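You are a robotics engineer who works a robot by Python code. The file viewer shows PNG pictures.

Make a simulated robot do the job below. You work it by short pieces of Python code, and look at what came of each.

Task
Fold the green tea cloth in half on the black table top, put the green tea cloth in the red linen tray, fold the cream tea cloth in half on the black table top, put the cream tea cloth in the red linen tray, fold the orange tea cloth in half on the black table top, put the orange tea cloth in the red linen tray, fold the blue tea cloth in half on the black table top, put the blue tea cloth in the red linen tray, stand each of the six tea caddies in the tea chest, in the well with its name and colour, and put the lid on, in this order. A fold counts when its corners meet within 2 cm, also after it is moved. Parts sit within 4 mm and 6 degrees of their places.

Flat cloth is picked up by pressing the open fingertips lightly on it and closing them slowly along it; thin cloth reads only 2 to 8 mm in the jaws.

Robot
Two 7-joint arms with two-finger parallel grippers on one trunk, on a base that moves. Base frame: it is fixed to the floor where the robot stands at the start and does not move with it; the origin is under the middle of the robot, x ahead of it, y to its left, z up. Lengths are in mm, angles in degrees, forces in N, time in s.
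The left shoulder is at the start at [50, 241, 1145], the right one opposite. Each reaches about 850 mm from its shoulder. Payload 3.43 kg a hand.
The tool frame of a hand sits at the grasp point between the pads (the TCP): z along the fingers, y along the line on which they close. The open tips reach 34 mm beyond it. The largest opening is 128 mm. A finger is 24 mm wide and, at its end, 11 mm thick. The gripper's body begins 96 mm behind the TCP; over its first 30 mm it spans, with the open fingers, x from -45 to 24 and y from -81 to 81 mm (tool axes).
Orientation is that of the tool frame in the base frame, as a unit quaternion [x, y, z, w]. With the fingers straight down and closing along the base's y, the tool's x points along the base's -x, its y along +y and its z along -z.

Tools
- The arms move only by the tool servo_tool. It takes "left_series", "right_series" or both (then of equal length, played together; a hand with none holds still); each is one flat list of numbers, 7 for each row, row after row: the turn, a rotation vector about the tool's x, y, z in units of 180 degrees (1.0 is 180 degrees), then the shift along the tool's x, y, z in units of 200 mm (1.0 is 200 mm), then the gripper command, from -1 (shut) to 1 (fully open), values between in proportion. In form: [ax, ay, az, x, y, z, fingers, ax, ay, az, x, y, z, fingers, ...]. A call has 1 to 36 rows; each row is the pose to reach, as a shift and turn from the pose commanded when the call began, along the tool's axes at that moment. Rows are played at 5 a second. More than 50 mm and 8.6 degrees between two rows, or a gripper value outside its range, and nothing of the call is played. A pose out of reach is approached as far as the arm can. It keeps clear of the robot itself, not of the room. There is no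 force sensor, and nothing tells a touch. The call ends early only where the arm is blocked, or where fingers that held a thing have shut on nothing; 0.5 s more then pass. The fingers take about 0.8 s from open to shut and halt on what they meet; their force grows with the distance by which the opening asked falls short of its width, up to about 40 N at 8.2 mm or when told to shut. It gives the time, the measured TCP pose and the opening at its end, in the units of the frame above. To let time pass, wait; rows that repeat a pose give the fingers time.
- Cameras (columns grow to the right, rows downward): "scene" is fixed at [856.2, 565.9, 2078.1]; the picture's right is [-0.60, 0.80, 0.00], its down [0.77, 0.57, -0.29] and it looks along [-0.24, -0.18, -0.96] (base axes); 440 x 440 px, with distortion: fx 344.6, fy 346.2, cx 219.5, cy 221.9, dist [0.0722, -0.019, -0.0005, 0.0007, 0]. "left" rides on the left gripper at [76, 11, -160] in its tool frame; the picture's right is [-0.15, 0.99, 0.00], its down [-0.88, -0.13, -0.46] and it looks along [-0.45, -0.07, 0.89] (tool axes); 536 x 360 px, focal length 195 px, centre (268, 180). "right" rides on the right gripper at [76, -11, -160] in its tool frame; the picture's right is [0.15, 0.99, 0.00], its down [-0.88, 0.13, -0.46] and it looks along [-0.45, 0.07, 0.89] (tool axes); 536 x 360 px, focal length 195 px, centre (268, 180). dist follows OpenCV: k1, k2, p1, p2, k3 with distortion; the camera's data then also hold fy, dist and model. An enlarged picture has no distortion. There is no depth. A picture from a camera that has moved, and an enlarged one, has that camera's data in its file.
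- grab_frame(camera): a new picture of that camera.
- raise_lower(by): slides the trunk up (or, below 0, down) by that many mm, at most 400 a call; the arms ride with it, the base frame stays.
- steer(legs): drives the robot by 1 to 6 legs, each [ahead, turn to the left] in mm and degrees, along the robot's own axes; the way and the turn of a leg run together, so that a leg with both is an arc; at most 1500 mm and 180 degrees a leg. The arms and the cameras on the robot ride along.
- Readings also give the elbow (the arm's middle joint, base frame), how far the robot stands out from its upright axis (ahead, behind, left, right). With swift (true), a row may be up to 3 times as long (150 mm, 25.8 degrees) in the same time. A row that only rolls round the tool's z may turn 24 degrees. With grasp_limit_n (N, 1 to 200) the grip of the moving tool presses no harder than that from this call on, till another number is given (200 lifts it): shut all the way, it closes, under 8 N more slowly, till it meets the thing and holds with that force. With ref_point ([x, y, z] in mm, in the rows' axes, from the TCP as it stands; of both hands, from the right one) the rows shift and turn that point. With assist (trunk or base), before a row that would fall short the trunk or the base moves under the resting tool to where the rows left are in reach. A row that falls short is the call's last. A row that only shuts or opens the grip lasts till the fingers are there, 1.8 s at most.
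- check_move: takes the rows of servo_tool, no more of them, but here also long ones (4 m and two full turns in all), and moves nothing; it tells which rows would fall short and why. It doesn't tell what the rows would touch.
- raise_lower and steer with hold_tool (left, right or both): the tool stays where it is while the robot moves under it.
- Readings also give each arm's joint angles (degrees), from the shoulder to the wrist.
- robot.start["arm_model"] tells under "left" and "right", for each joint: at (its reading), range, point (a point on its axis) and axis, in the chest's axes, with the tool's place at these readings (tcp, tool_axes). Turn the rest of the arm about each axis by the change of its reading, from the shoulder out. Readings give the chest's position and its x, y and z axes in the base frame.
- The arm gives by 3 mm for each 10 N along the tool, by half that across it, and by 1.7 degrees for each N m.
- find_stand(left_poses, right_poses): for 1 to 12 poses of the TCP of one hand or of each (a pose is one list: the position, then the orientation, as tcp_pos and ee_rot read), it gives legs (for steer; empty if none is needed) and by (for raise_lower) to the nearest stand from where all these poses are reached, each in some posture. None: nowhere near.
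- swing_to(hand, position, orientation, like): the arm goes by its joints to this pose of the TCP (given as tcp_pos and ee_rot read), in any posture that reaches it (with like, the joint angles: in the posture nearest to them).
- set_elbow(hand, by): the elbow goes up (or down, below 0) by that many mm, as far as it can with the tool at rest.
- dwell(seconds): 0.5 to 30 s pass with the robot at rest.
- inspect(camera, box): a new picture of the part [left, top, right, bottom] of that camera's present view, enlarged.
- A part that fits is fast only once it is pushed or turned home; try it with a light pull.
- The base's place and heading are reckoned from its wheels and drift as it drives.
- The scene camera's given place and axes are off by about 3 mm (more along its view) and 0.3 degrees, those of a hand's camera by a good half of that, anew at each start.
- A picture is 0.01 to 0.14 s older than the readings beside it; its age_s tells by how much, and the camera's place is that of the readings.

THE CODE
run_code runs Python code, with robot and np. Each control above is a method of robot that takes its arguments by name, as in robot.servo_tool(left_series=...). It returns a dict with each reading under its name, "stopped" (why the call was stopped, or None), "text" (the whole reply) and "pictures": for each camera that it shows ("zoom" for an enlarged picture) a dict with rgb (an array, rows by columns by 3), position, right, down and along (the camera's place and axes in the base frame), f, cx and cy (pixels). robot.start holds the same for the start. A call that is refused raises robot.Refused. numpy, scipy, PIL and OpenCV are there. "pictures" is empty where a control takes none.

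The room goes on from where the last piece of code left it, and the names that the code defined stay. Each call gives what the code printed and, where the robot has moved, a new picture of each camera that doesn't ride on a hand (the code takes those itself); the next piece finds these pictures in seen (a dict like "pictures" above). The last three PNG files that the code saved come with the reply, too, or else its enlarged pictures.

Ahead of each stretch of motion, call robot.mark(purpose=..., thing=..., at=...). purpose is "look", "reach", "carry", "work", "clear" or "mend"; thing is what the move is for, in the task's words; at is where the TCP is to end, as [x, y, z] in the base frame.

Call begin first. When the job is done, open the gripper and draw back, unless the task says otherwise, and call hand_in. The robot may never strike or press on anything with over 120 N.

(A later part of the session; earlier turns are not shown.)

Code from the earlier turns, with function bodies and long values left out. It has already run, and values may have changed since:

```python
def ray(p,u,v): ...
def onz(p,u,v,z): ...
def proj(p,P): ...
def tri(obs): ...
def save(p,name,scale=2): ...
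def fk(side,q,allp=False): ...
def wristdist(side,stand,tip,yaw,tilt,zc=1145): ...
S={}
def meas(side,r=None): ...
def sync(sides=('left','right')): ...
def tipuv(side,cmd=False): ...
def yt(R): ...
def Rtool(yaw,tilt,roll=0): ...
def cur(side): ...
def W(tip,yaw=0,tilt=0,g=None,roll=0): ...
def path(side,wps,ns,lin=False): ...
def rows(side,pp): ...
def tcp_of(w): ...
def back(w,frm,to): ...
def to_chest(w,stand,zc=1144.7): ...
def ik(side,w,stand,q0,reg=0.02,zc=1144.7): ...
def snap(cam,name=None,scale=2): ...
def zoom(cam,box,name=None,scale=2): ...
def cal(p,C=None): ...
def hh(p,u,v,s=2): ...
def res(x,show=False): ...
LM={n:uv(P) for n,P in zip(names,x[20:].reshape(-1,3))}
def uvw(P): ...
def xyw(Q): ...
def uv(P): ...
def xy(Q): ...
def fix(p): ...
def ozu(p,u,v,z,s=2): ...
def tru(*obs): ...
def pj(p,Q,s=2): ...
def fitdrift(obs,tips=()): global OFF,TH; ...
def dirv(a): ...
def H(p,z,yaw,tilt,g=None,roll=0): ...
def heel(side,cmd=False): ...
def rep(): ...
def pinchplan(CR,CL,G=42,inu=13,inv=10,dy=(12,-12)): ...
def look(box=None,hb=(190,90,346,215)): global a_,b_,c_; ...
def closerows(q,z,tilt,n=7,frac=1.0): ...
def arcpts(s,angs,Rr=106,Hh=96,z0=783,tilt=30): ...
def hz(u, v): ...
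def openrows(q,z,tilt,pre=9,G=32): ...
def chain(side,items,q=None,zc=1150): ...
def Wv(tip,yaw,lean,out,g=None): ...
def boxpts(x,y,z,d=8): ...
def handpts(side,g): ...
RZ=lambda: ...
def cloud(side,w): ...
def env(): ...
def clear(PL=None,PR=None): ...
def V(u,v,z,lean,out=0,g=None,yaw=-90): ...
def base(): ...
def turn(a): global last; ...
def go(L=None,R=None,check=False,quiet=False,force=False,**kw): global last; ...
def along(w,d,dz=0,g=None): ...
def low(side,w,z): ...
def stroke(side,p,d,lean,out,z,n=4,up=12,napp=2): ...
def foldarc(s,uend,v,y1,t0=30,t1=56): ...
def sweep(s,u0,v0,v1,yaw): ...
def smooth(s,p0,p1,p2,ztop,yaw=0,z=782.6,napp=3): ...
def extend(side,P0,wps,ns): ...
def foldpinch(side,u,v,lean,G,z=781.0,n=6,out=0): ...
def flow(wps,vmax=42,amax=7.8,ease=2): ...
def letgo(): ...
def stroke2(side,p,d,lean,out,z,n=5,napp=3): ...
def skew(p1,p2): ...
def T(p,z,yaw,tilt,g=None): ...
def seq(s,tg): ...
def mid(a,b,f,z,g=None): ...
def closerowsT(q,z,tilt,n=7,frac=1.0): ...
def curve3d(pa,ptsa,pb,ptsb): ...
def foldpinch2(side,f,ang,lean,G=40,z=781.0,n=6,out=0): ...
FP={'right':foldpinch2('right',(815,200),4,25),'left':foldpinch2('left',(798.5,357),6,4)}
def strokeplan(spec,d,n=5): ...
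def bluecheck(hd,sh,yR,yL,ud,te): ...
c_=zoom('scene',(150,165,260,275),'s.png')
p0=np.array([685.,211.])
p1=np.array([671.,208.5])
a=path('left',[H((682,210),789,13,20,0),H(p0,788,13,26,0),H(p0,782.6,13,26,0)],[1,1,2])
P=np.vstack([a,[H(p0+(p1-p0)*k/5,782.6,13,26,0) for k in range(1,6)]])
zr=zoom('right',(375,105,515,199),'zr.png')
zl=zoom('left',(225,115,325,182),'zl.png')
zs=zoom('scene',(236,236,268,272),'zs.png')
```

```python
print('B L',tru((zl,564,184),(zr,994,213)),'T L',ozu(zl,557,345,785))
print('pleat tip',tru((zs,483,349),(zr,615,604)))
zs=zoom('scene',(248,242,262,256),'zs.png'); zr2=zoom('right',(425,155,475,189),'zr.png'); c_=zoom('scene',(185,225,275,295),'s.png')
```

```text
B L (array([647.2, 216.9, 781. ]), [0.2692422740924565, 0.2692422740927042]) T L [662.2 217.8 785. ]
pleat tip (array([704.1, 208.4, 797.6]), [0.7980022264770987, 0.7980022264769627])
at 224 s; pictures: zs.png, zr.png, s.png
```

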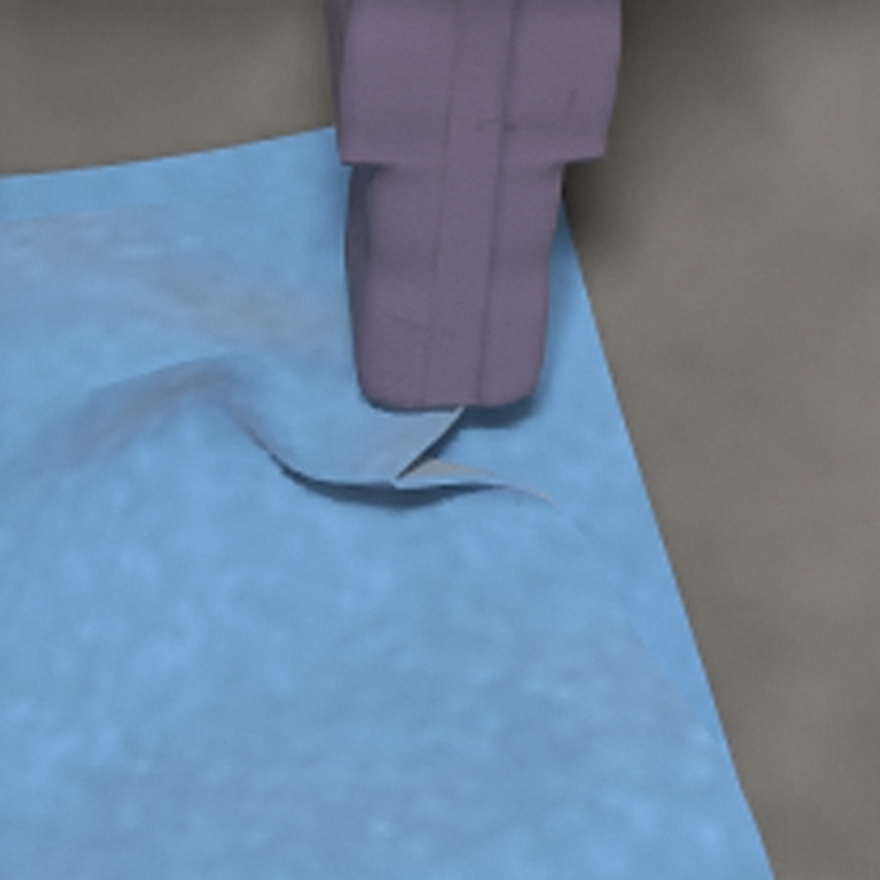

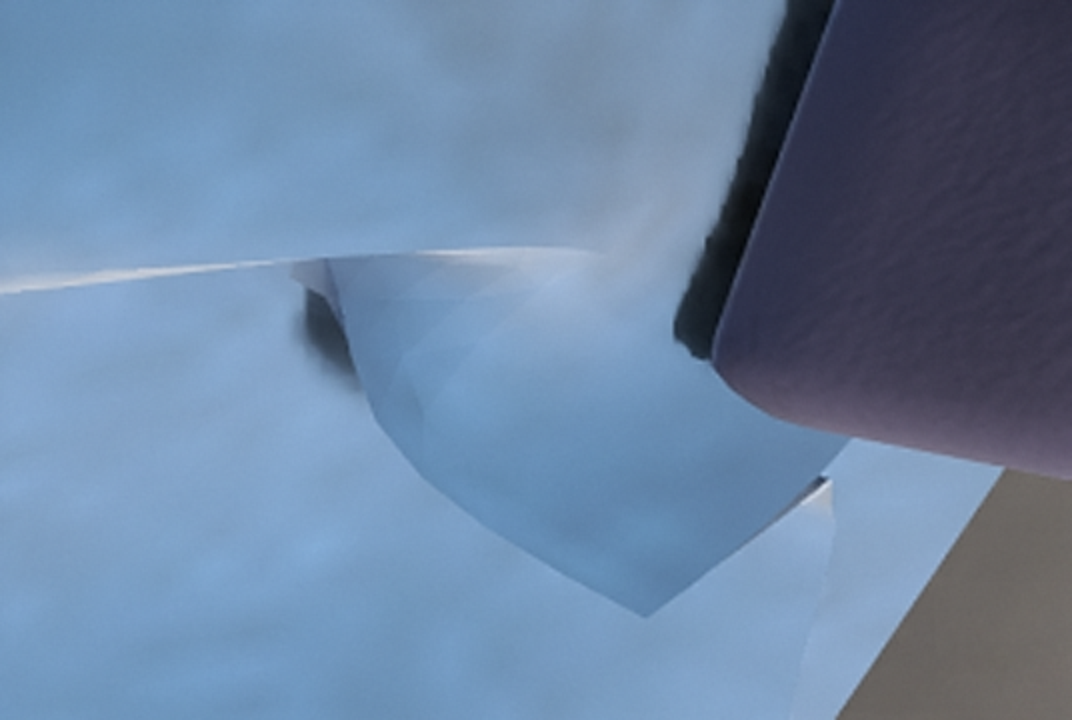

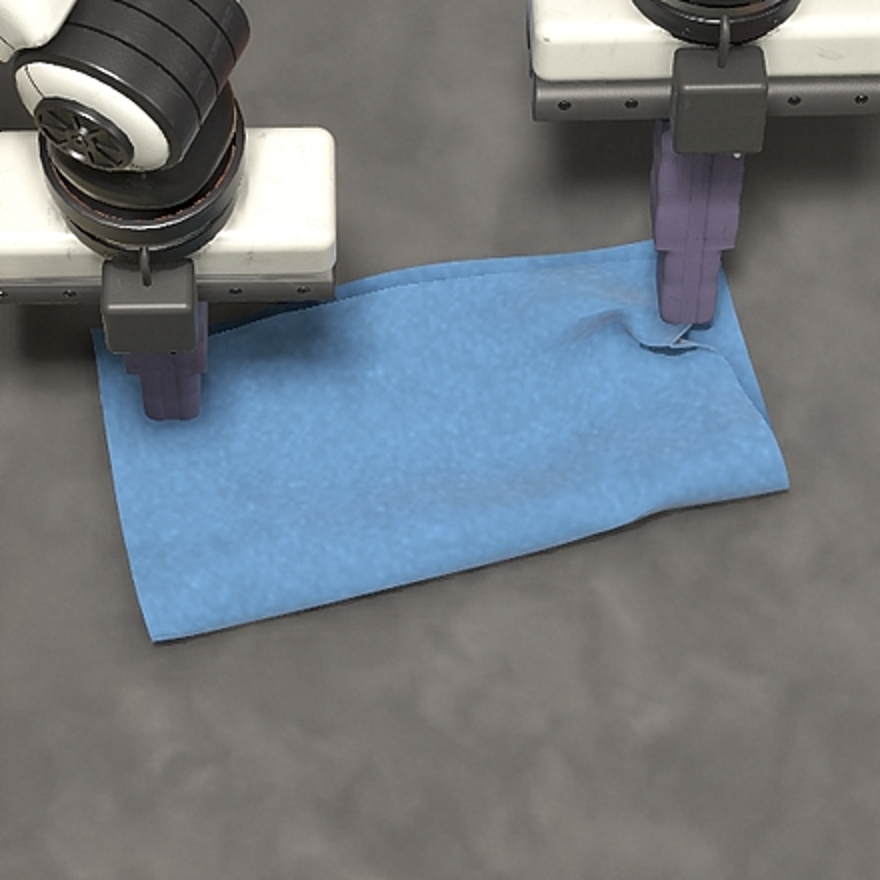

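```python
e1=dirv(22); pn=np.array([678.,200.]); G0=37.; cc=pn+e1*(G0+11)/2
def Vf(p,z,g,ang=22,lean=0,side='left'): return low(side,V(p[0],p[1],800,lean,0,g,yaw=-90+ang),z)
cL,cR=cur('left'),cur('right'); eL=Vf(cc,808,G0)
FP['right']=foldpinch2('right',(837,74),23,25); eR=FP['right'][0]+[0,0,8,0,0,0,0]
P=flow({'left':[cL+[0,0,14,0,0,0,0],mid(cL,eL,.25,822,15),mid(cL,eL,.7,824,G0),eL],'right':[cR+[0,0,14,0,0,0,0],mid(cR,eR,.25,825,15),mid(cR,eR,.7,832,40),eR]},amax=8.3)
print(len(P['left'])); clear(P['left'],P['right'])
robot.mark(purpose='mend',thing='blue tea cloth',at=tcp_of(eL))
go(L=P['left'],R=P['right']); look((185,225,275,295),hb=(170,60,366,192))
```

```text
13
min hand-hand, left-room, right-room, lowest z: [ 71.6 172.1 203.2 798.1] rows [0 7 0 0]
left heel [696.5 219.4 807.7] cmd [695.9 219.7 808. ] ytr [-68.3   0.2   0.1] grip 36.0 q [84, 27, -95, 99, 83, -83, 5]
right heel [818.2  77.7 832.8] cmd [818.2  77.3 832.9] ytr [-67.  -24.8  -0. ] grip 40.8 q [91, 16, -110, 52, -51, 72, -87]
base [261.7 128.5] -0.2 chest z 1148.8 t 227.6 stopped None
at 228 s; pictures: scene, rl.png, s.png
```

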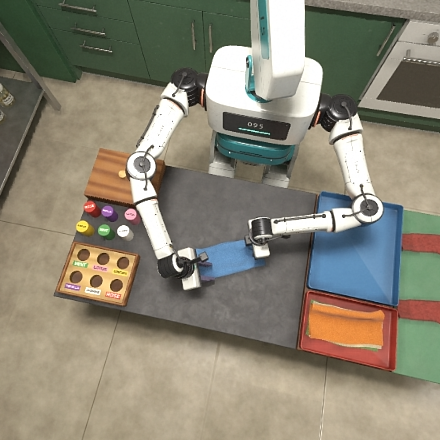

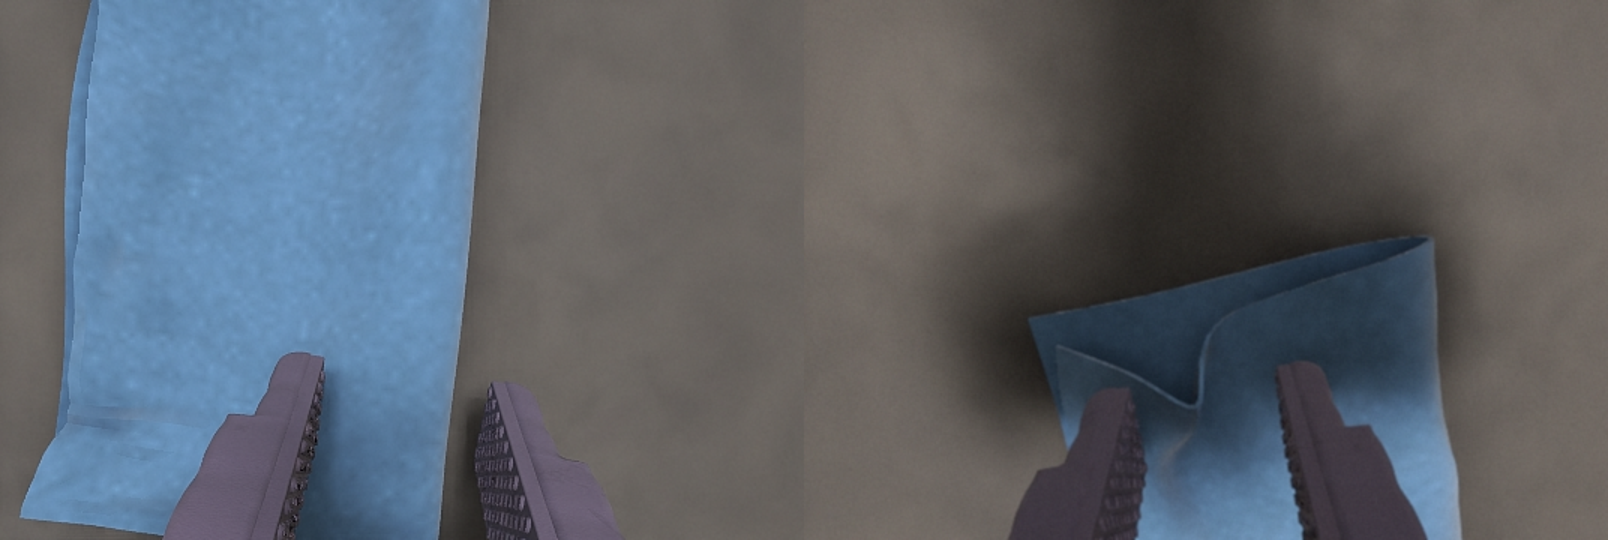

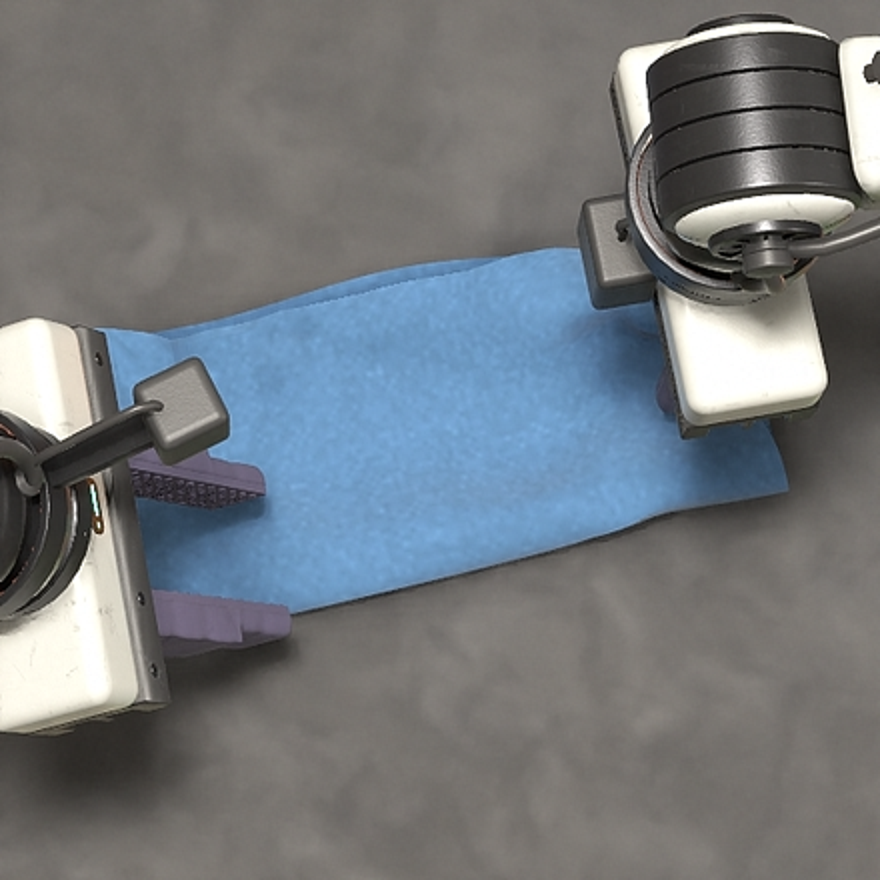

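```python
zr=zoom('right',(130,0,330,134),'zr.png'); zr2=zoom('right',(160,155,230,202),'zr2.png'); fl=snap('left','fl.png')
print('B L',ozu(*hz(1029,319),782),'T L',[ozu(*hz(1057,346),z) for z in (785,795)],'wave',[ozu(*hz(1195,408),z) for z in (795,805)],'fold end',ozu(*hz(1433,238),786))
print('T R',[ozu(*hz(20,517),z) for z in (785,795)])
```

```text
B L [648.2 216.2 782. ] T L [array([657.2, 211.3, 785. ]), array([658.4, 214.7, 795. ])] wave [array([697.7, 206. , 795. ]), array([696.9, 209.8, 805. ])] fold end [747.9 262.4 786. ]
T R [array([739.9, -16. , 785. ]), array([743. , -13.2, 795. ])]
at 228 s; pictures: zr.png, zr2.png, fl.png
```

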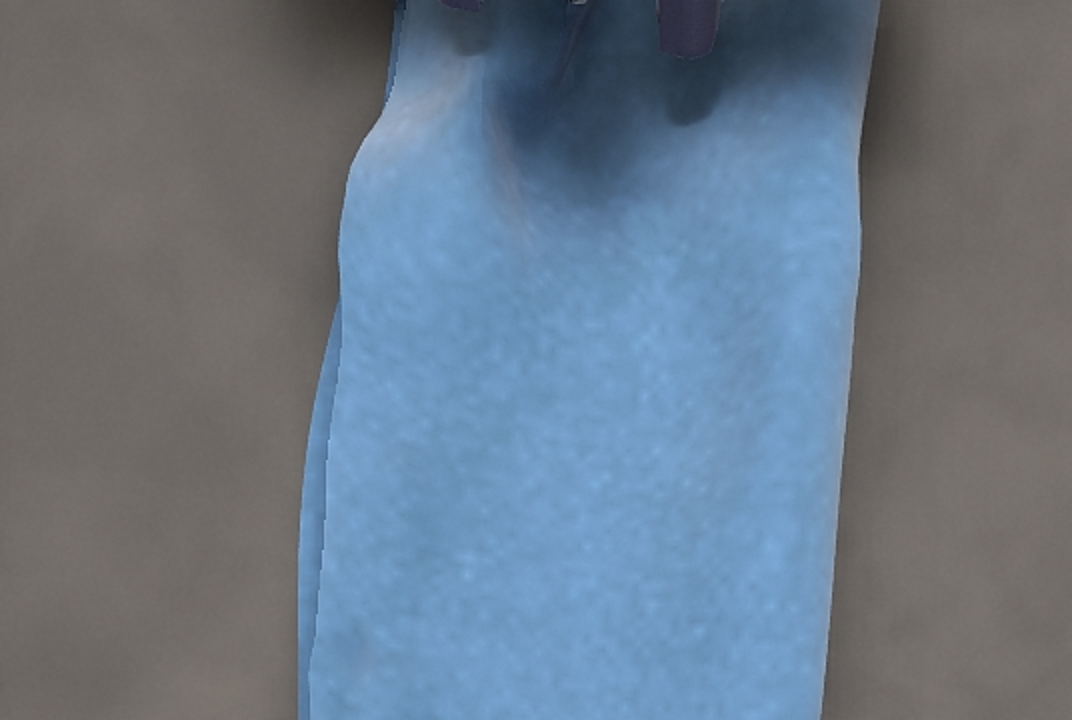

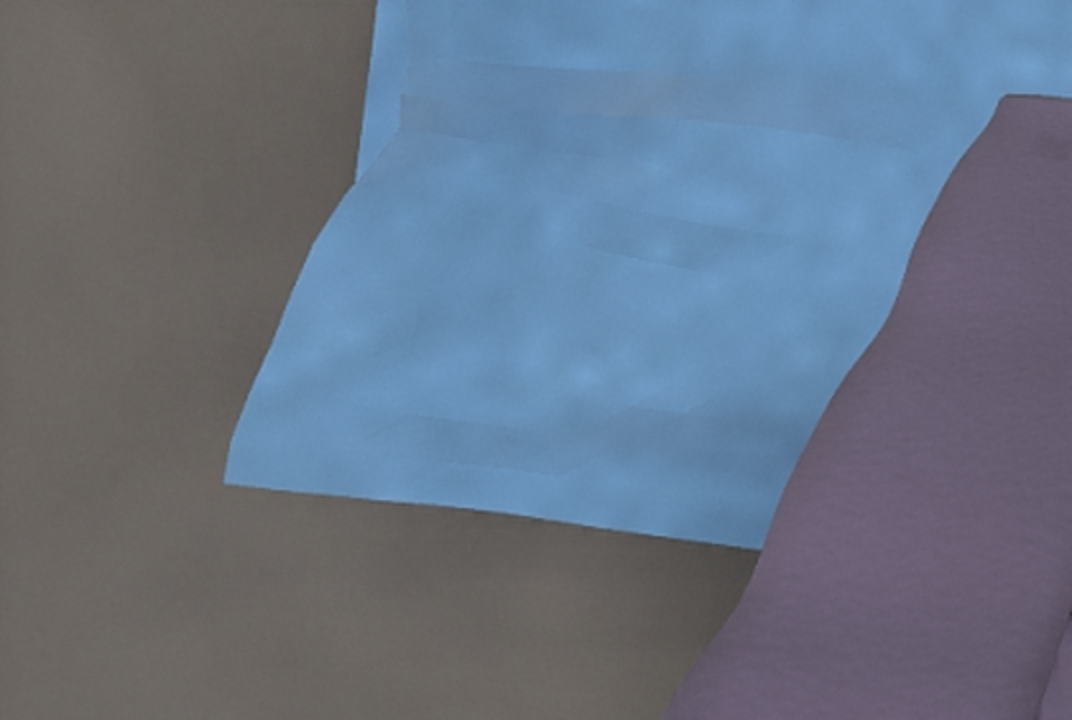

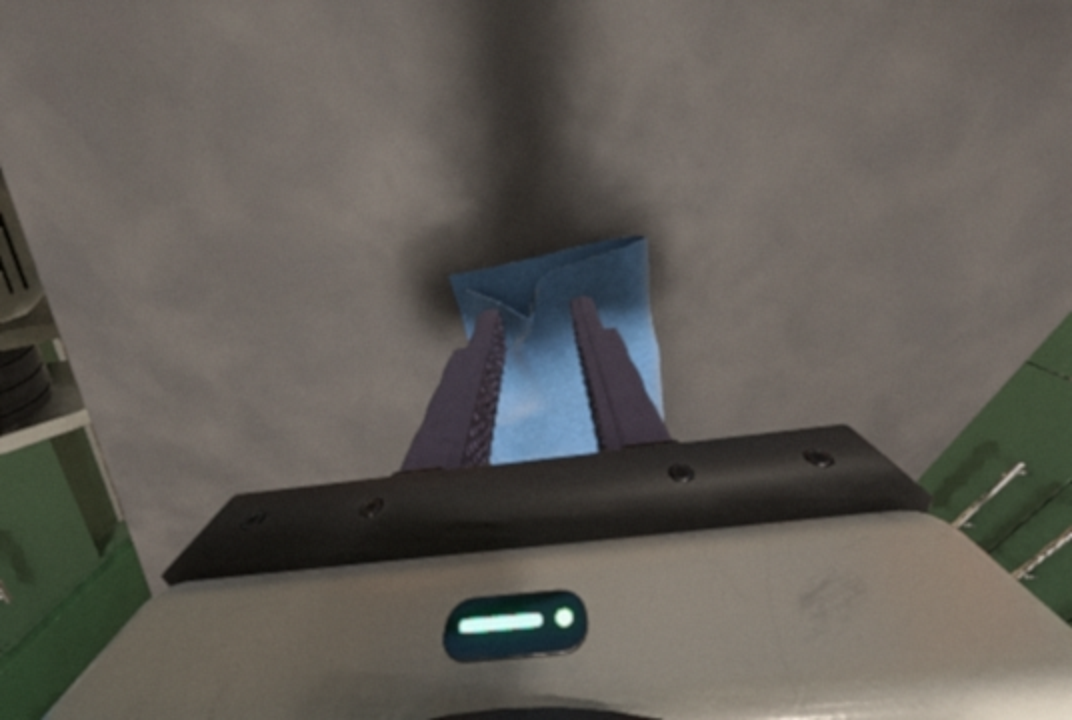

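```python
pn=np.array([676.,196.5]); cc=pn+e1*(G0+11)/2
gs=np.r_[np.linspace(G0,G0+25,6)[1:],G0+25]; gl=np.r_[G0,gs[:-1]]
P=np.vstack([path('left',[Vf(cc,794,G0),Vf(cc,782.0,G0)],[1,3]),[Vf(cc-e1*(l-G0)/2,782.0,g) for g,l in zip(gs,gl)]]); e=P[-1]
P=np.vstack([P,[e+[0,0,6,0,0,0,0],e+[1,0,22,0,0,0,0]]])
robot.mark(purpose='mend',thing='blue tea cloth',at=tcp_of(e))
go(L=P); look((185,225,275,295),hb=(170,60,366,192))
```

```text
left heel [682.8 211.6 803.5] cmd [683.4 211.5 804. ] ytr [-68.    0.2   0.1] grip 62.4 q [82, 26, -95, 102, 82, -83, 8]
right heel [818.2  77.4 832.8] cmd [818.2  77.3 832.9] ytr [-67.  -24.8  -0. ] grip 40.8 q [91, 16, -110, 52, -51, 72, -87]
base [261.7 128.5] -0.2 chest z 1148.7 t 230.6 stopped None
at 231 s; pictures: scene, rl.png, s.png
```

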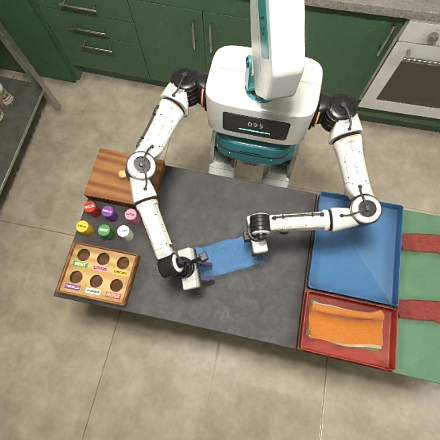

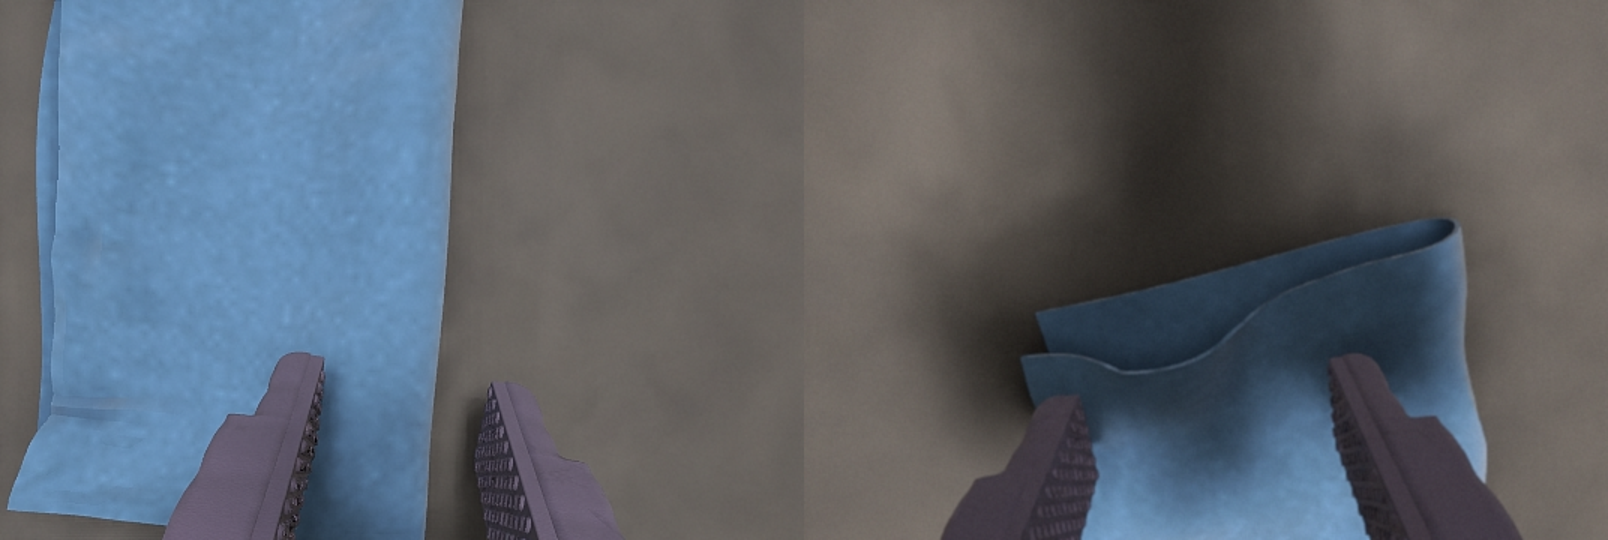

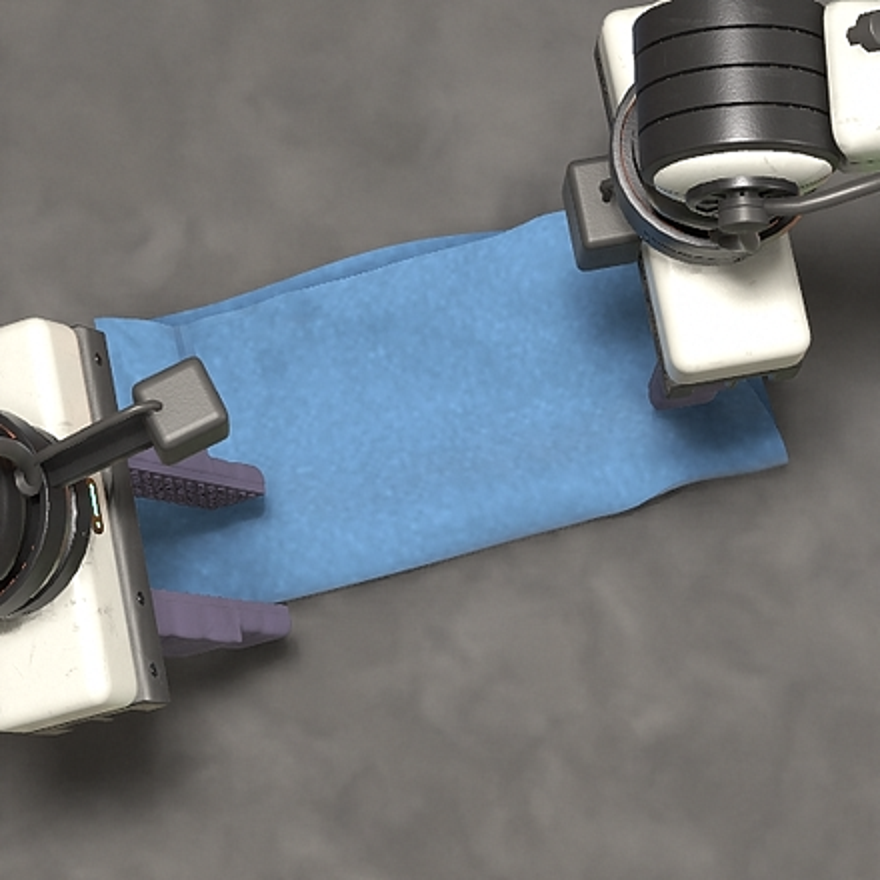

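```python
print('B L',ozu(*hz(1036,312),782),'T L',[ozu(*hz(1021,356),z) for z in (785,792)],'T R',tru(hz(8,511),(c_,95,318)))
for p in [(278,602),(450,556),(620,514),(680,488),(788,463)]: print('fold',p,ozu(c_,*p,787))
for p in [(1462,240),(1467,330),(1478,410),(1487,470),(427,530),(440,350),(452,150)]: print('fold hand',p,ozu(*hz(*p),787))
zr=zoom('right',(215,150,315,217),'zr.png')
```

```text
B L [636.8 211.9 782. ] T L [array([634.9, 199.8, 785. ]), array([636. , 202.4, 792. ])] T R (array([737.2, -15.4, 788.6]), [0.001573065310177677, 0.0015730653099856674])
fold (278, 602) [831.5  78.2 787. ]
fold (450, 556) [800.9 139.3 787. ]
fold (620, 514) [771.7 200.4 787. ]
fold (680, 488) [757.1 221.3 787. ]
fold (788, 463) [739.  260.6 787. ]
fold hand (1462, 240) [739.9 256.6 787. ]
fold hand (1467, 330) [749.9 235.1 787. ]
fold hand (1478, 410) [761.5 214.4 787. ]
fold hand (1487, 470) [771.2 197.6 787. ]
fold hand (427, 530) [849.5  43.5 787. ]
fold hand (440, 350) [824.3  93.7 787. ]
fold hand (452, 150) [796.3 147.9 787. ]
at 231 s; pictures: zr.png
```

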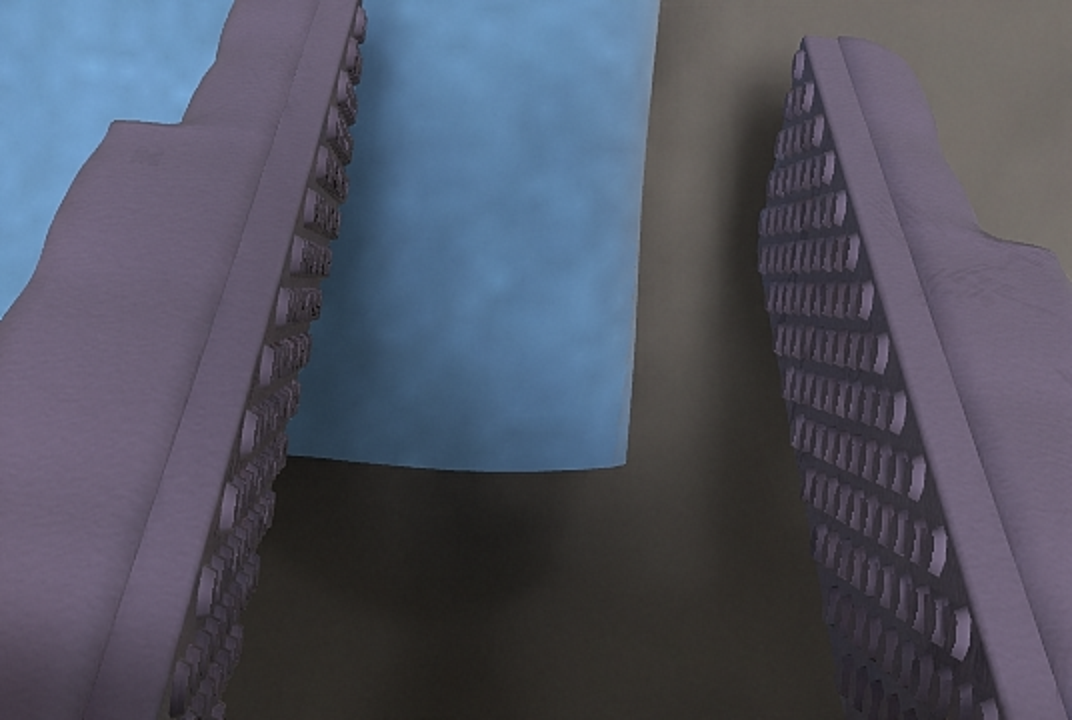

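```python
FP={'right':foldpinch2('right',(832.5,78),26,25),'left':foldpinch2('left',(759.5,219.5),26,4)}
cL,cR=cur('left'),cur('right'); P={}
P['left']=path('left',[mid(cL,FP['left'][0],.5,816,48),FP['left'][0]+[0,0,-5,0,0,0,0]],[2,2])
P['right']=path('right',[mid(cR,FP['right'][0],.5,824,40),FP['right'][0]+[0,0,-5,0,0,0,0]],[2,2])
for s in S:
    a0,a1,a2,c=FP[s]; e=c[-1]
    P[s]=np.vstack([P[s],[a1],[a1+(a2-a1)*k for k in (.5,.85,1)],c,[e]])
    P[s]=extend(s,P[s],[e+[0,0,12,0,0,0,0],e+[-3,-1,70,0,0,0,0],e+[6,6,140,0,0,0,0]],[2,3,3])
print(len(P['left'])); clear(P['left'],P['right'])
robot.mark(purpose='reach',thing='blue tea cloth',at=tcp_of(FP['right'][3][-1]))
go(L=P['left'],R=P['right']); look((185,225,275,305),hb=(130,0,406,185))
```

```text
24
min hand-hand, left-room, right-room, lowest z: [ 89.  180.  190.8 781. ] rows [16  6 14  7]
left heel [731.  221.6 923. ] cmd [730.4 221.1 922.6] ytr [-63.9  -4.1  -0.1] grip 8.4 q [94, 21, -88, 87, 94, -98, 3]
right heel [803.5  78.8 930.7] cmd [803.8  78.7 930.9] ytr [-64.  -24.9   0.1] grip 2.4 q [101, 18, -108, 58, -49, 80, -83]
base [261.7 128.5] -0.2 chest z 1149.8 t 236.5 stopped None
at 237 s; pictures: scene, rl.png, s.png
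```

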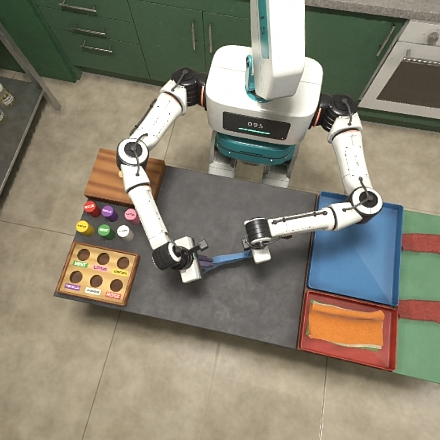

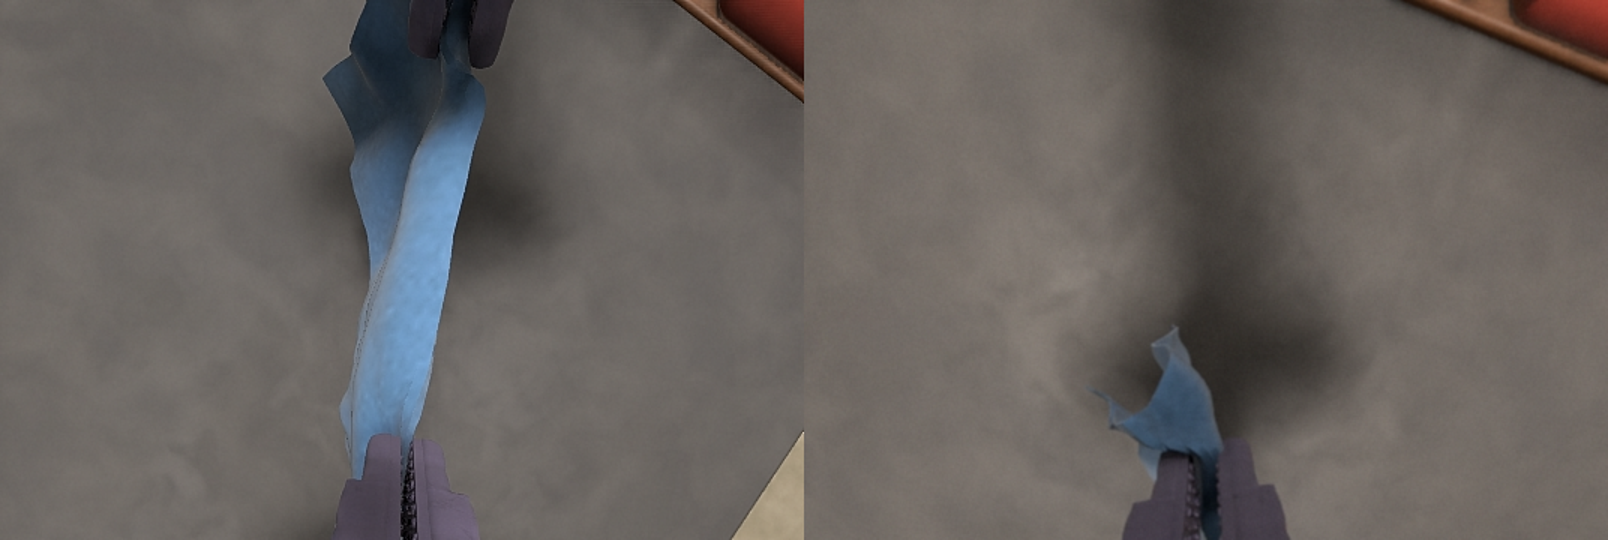

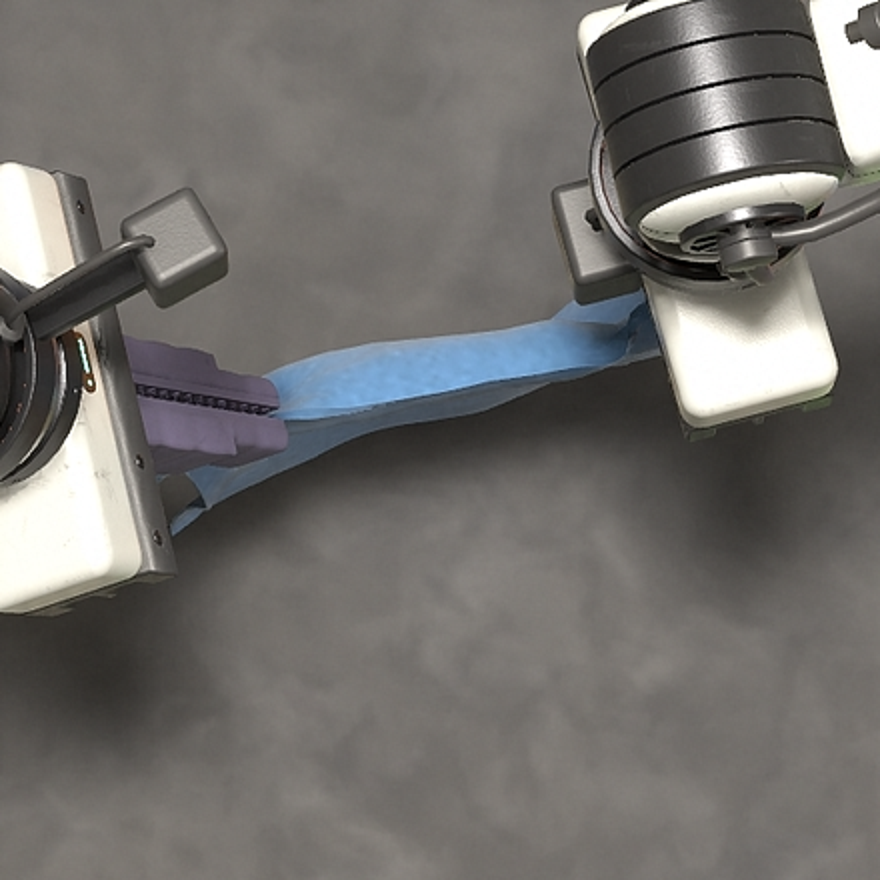

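```python
cL,cR=cur('left'),cur('right'); sep=np.linalg.norm(cL[:3]-cR[:3]); print(cL,cR,sep)
st0=base(); st1=np.r_[st0[:2],18.0]
A={'right':V(895,450,950,27,37,0),'left':V(895,450+sep,954,6,37,0)}; A0={s:back(A[s],st1,st0) for s in S}
n=10; ts=np.cumsum([.4,.8,1,1,1,1,1,1,.8,.4]); ts/=ts[-1]
c0=(cL[:3]+cR[:3])/2; c1=(A0['left'][:3]+A0['right'][:3])/2; d0=cL[:3]-cR[:3]; d1=A0['left'][:3]-A0['right'][:3]
a0,a1=np.arctan2(d0[1],d0[0]),np.arctan2(d1[1],d1[0]); P={s:[] for s in S}
for t in ts:
    c=c0+(c1-c0)*t; a=a0+(a1-a0)*t; d=np.r_[sep*np.cos(a),sep*np.sin(a),d0[2]+(d1[2]-d0[2])*t]
    for s,sg,w0 in (('left',1,cL),('right',-1,cR)): P[s].append(np.r_[c+sg*d/2,w0[3:]+(A0[s][3:]-w0[3:])*t])
P={s:np.array(P[s]) for s in S}; clear(P['left'],P['right']); go(L=P['left'],R=P['right'],check=True)
```

```text
[735.4 210.8 921.8 -64.   -4.    0.    0. ] [808.4  69.3 926.1 -64.  -25.   -0.    0. ] 159.2770531105018
min hand-hand, left-room, right-room, lowest z: [ 85.2 126.2 212.6 922.1] rows [4 9 9 0]
left 10 rows, max step [37.7  6.8]
right 10 rows, max step [27.8  6.8]
every row is in reach
at 238 s; pictures: scene
```

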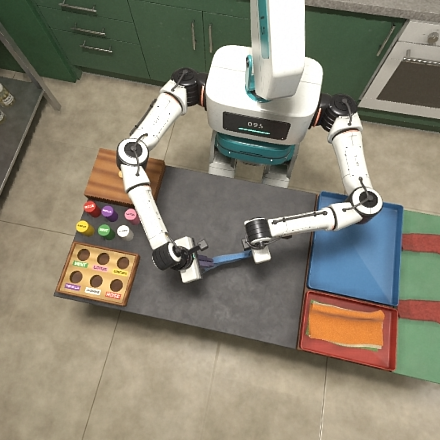

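```python
robot.mark(purpose='carry',thing='blue tea cloth',at=tcp_of(A['right']))
go(L=P['left'],R=P['right'],quiet=True); turn(17.8)
fr=snap('right','fr.png'); fl=snap('left','fl.png'); c_=zoom('scene',(285,270,405,390),'s.png')
for k in ('tFL','tNL','tNR','tFR'): print(k,pj(fr,LM[k]),pj(fl,LM[k]))
```

```text
left heel [894.7 619.6 955.4] cmd [894.7 619.6 955.4] ytr [-86.5  -4.9  37.2] grip 6.8 q [91, 36, -88, 63, 76, -57, -75]
right heel [892.8 459.7 958.8] cmd [892.8 459.7 958.8] ytr [-73.1 -21.1  40.1] grip 2.4 q [109, -9, -127, 58, -88, 36, -5]
base [261.6 132.7] 18.1 chest z 1150.7 t 242.6 stopped None
tFL [573.3  58.1] [534.2 132.1]
tNL [ 372.  -121.5] [272.7 139. ]
tNR [311.5 339.4] [409.7 533.8]
tFR [533.3 366.4] [576.3 439. ]
at 243 s; pictures: scene, fr.png, fl.png, s.png
```

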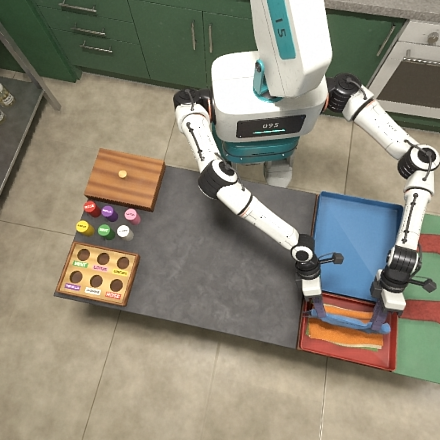

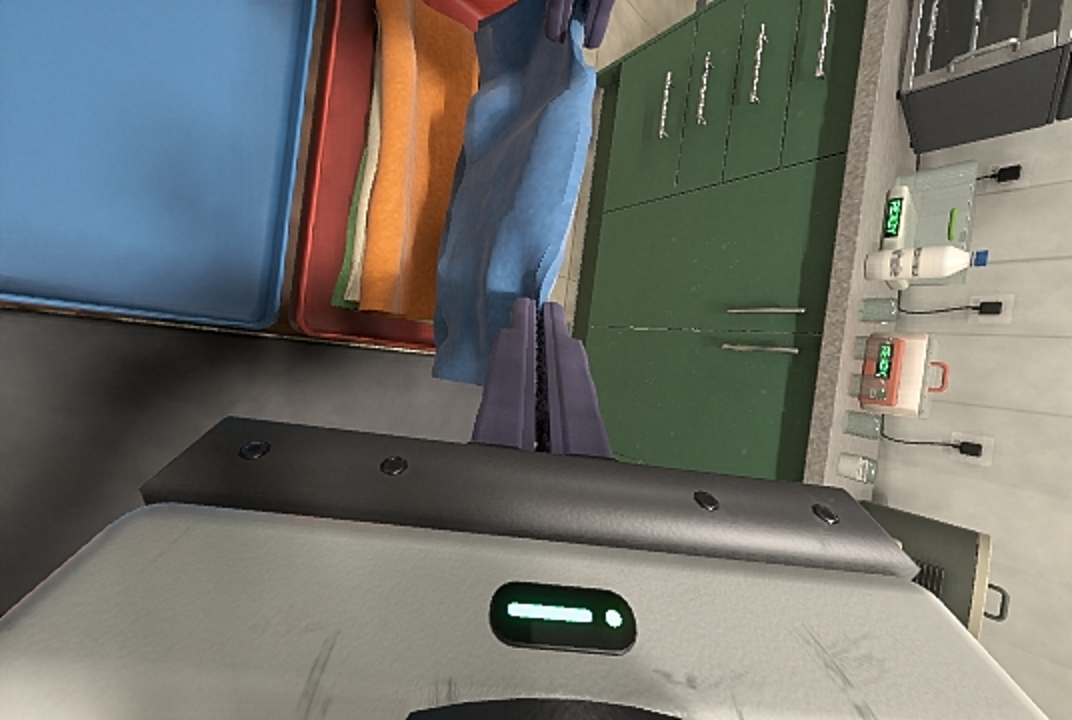

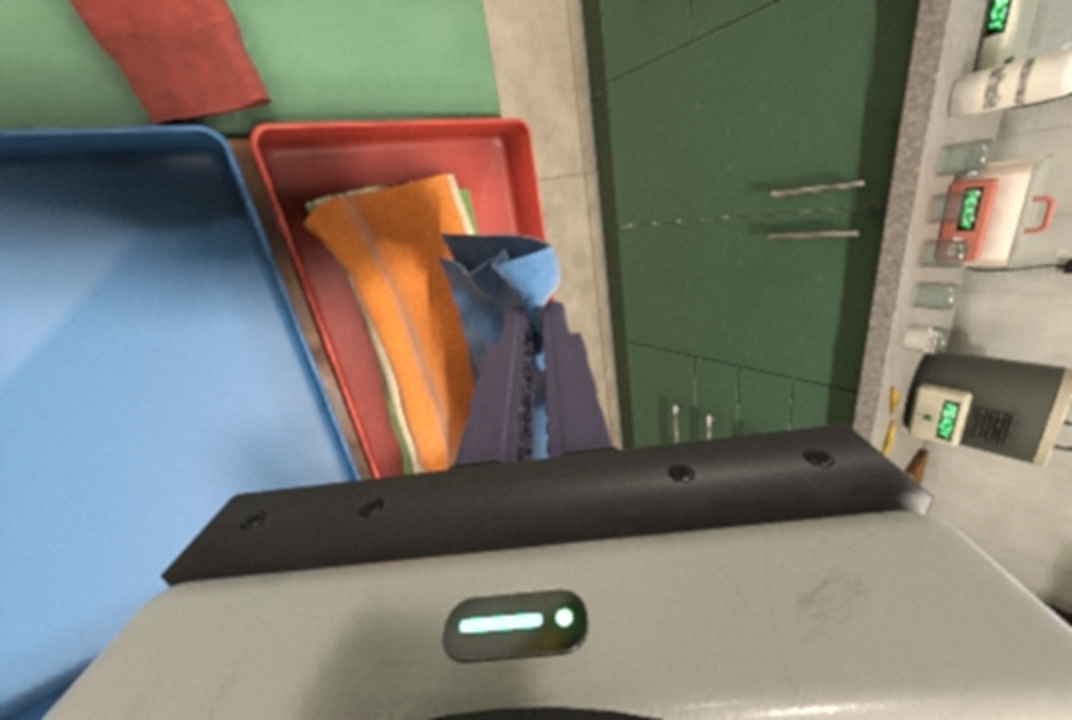

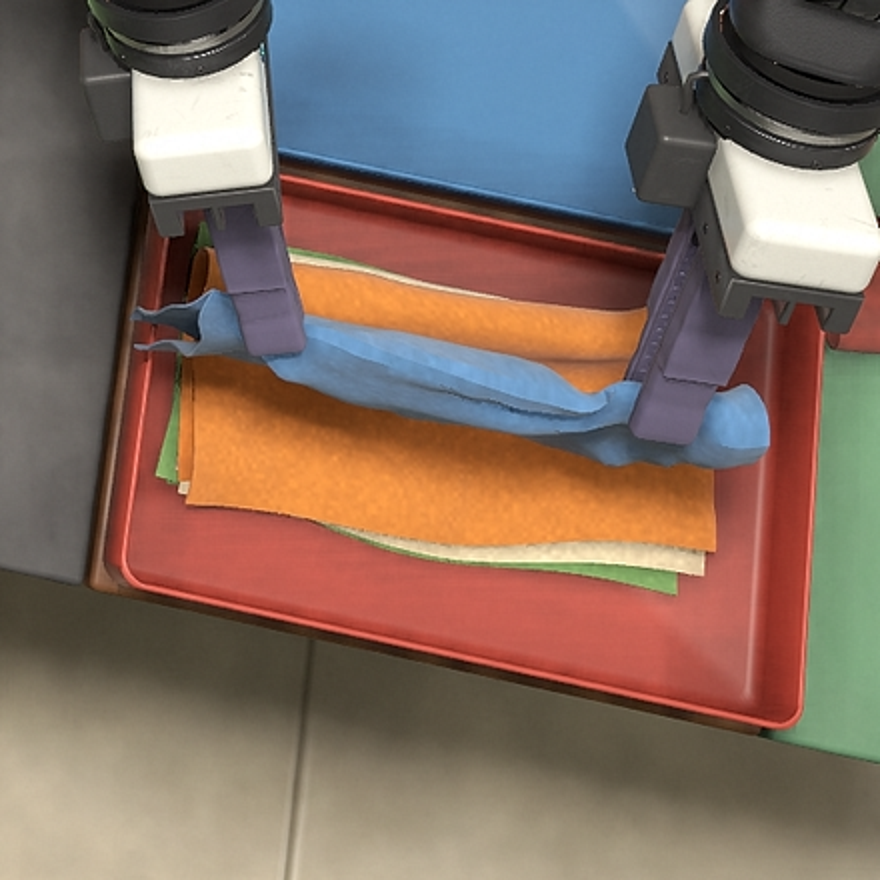

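```python
zl=zoom('left',(200,70,300,160),'zl.png'); zr=zoom('right',(135,130,255,210),'zr.png'); zr2=zoom('right',(205,0,315,74),'zr2.png')
print(ozu(c_,676,595,789.2),ozu(c_,716,551,798),ozu(c_,198,222,790))
```

```text
[965.5 683.3 789.2] [942.6 696.6 798. ] [840.2 442.7 790. ]
at 243 s; pictures: zl.png, zr.png, zr2.png
```

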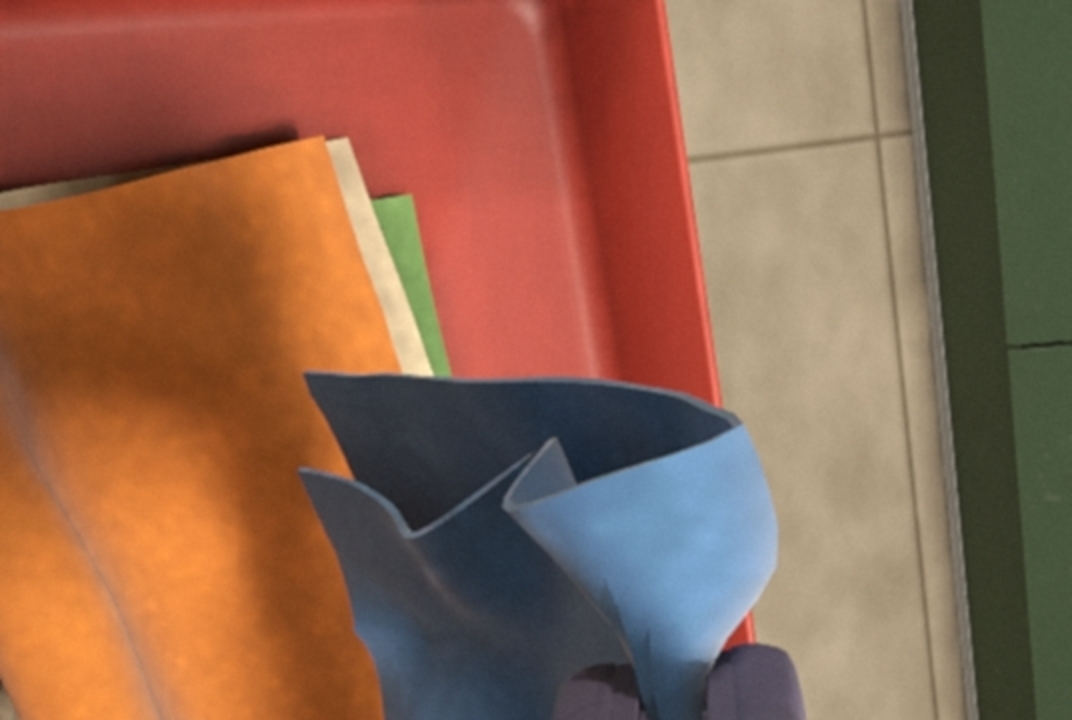

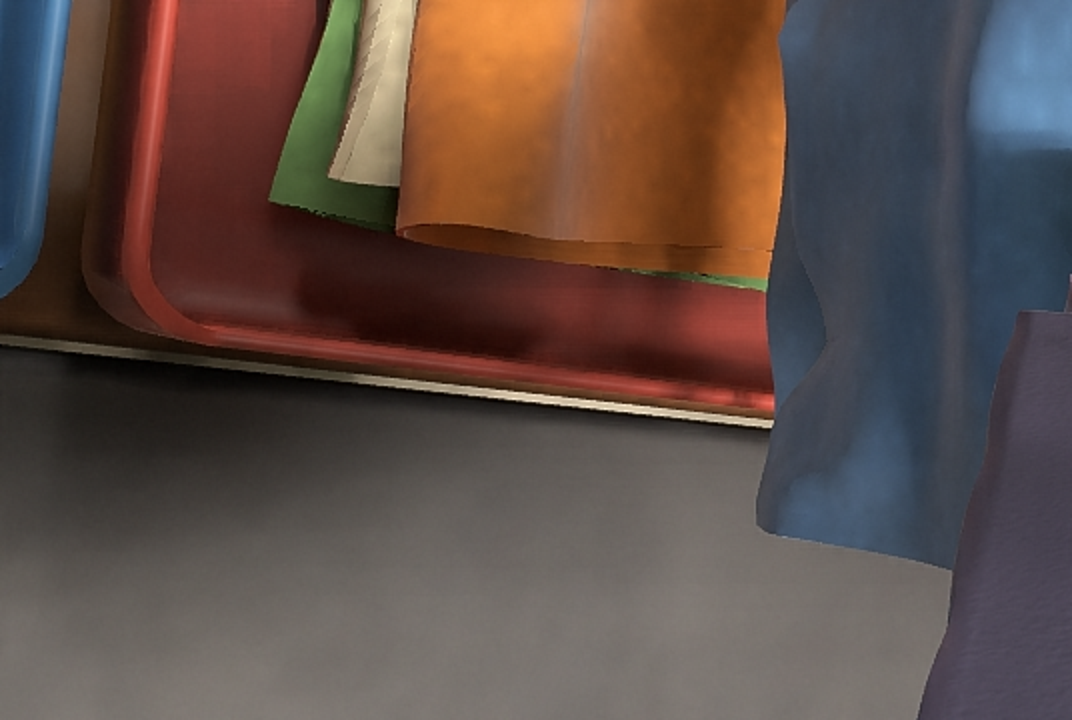

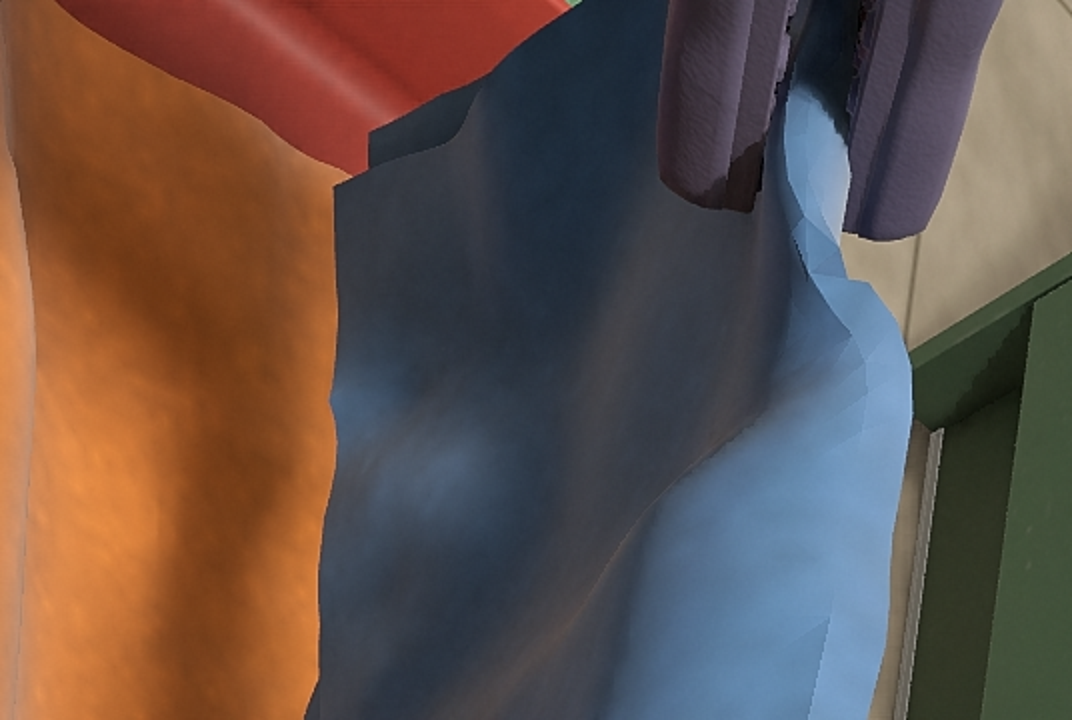

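```python
fitdrift([(zl,413,195,[965.2,683.7,789.2]),(zl,324,136,[942.4,696.4,798.5]),(zr,269,201,[840.5,443.2,790]),(fl,258,129,LM['tNL']),(fl,524,124,LM['tFL'])])
rep(); print(cur('left'),cur('right'))
print('T L',tru((zl,300,468),(zr2,335,186)),'B L',tru((zl,304,373),(zr2,369,132)))
print('T R',tru((zr,760,525),(c_,134,317)),'B R',[ozu(c_,135,347,z) for z in (840,850,860)])
print('T side',tru((zl,412,537),(zr2,455,140)))
```

```text
drift [5.58, -4.03, 0.16] 
 [[ 0.4  0.   0.2]
 [-0.1  0.7  0. ]
 [-0.  -0.7 -0. ]
 [-1.6  0.3 -0.1]
 [ 1.4 -0.3  0.9]]
left heel [901.6 613.9 955.4] cmd [901.6 613.9 955.4] ytr [-86.6  -4.9  37.2] grip 6.8 q [91, 36, -88, 63, 76, -57, -75]
right heel [899.3 454.  958.8] cmd [899.3 454.  958.8] ytr [-73.2 -21.1  40.1] grip 2.4 q [109, -9, -127, 58, -88, 36, -5]
base [267.2 128.6] 18.0 chest z 1150.7 t 242.6 stopped None
[902.3 602.4 954.4 -86.6  -4.9  37.2   0. ] [902.4 443.7 954.6 -73.2 -21.1  40.1   0. ]
T L (array([894.9, 638.6, 863.2]), [0.14280277058797364, 0.14280277058763488]) B L (array([901.4, 653.2, 858.6]), [0.18015055229030247, 0.18015055229014124])
T R (array([898.5, 402.5, 864.7]), [0.05785775537587402, 0.05785775537580095]) B R [array([909.5, 409.9, 840. ]), array([910.3, 407.8, 850. ]), array([911.2, 405.7, 860. ])]
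T side (array([896.1, 627.8, 895. ]), [0.9753058074093559, 0.975305807409296])
at 243 s; pictures: none, as the robot has not moved
```

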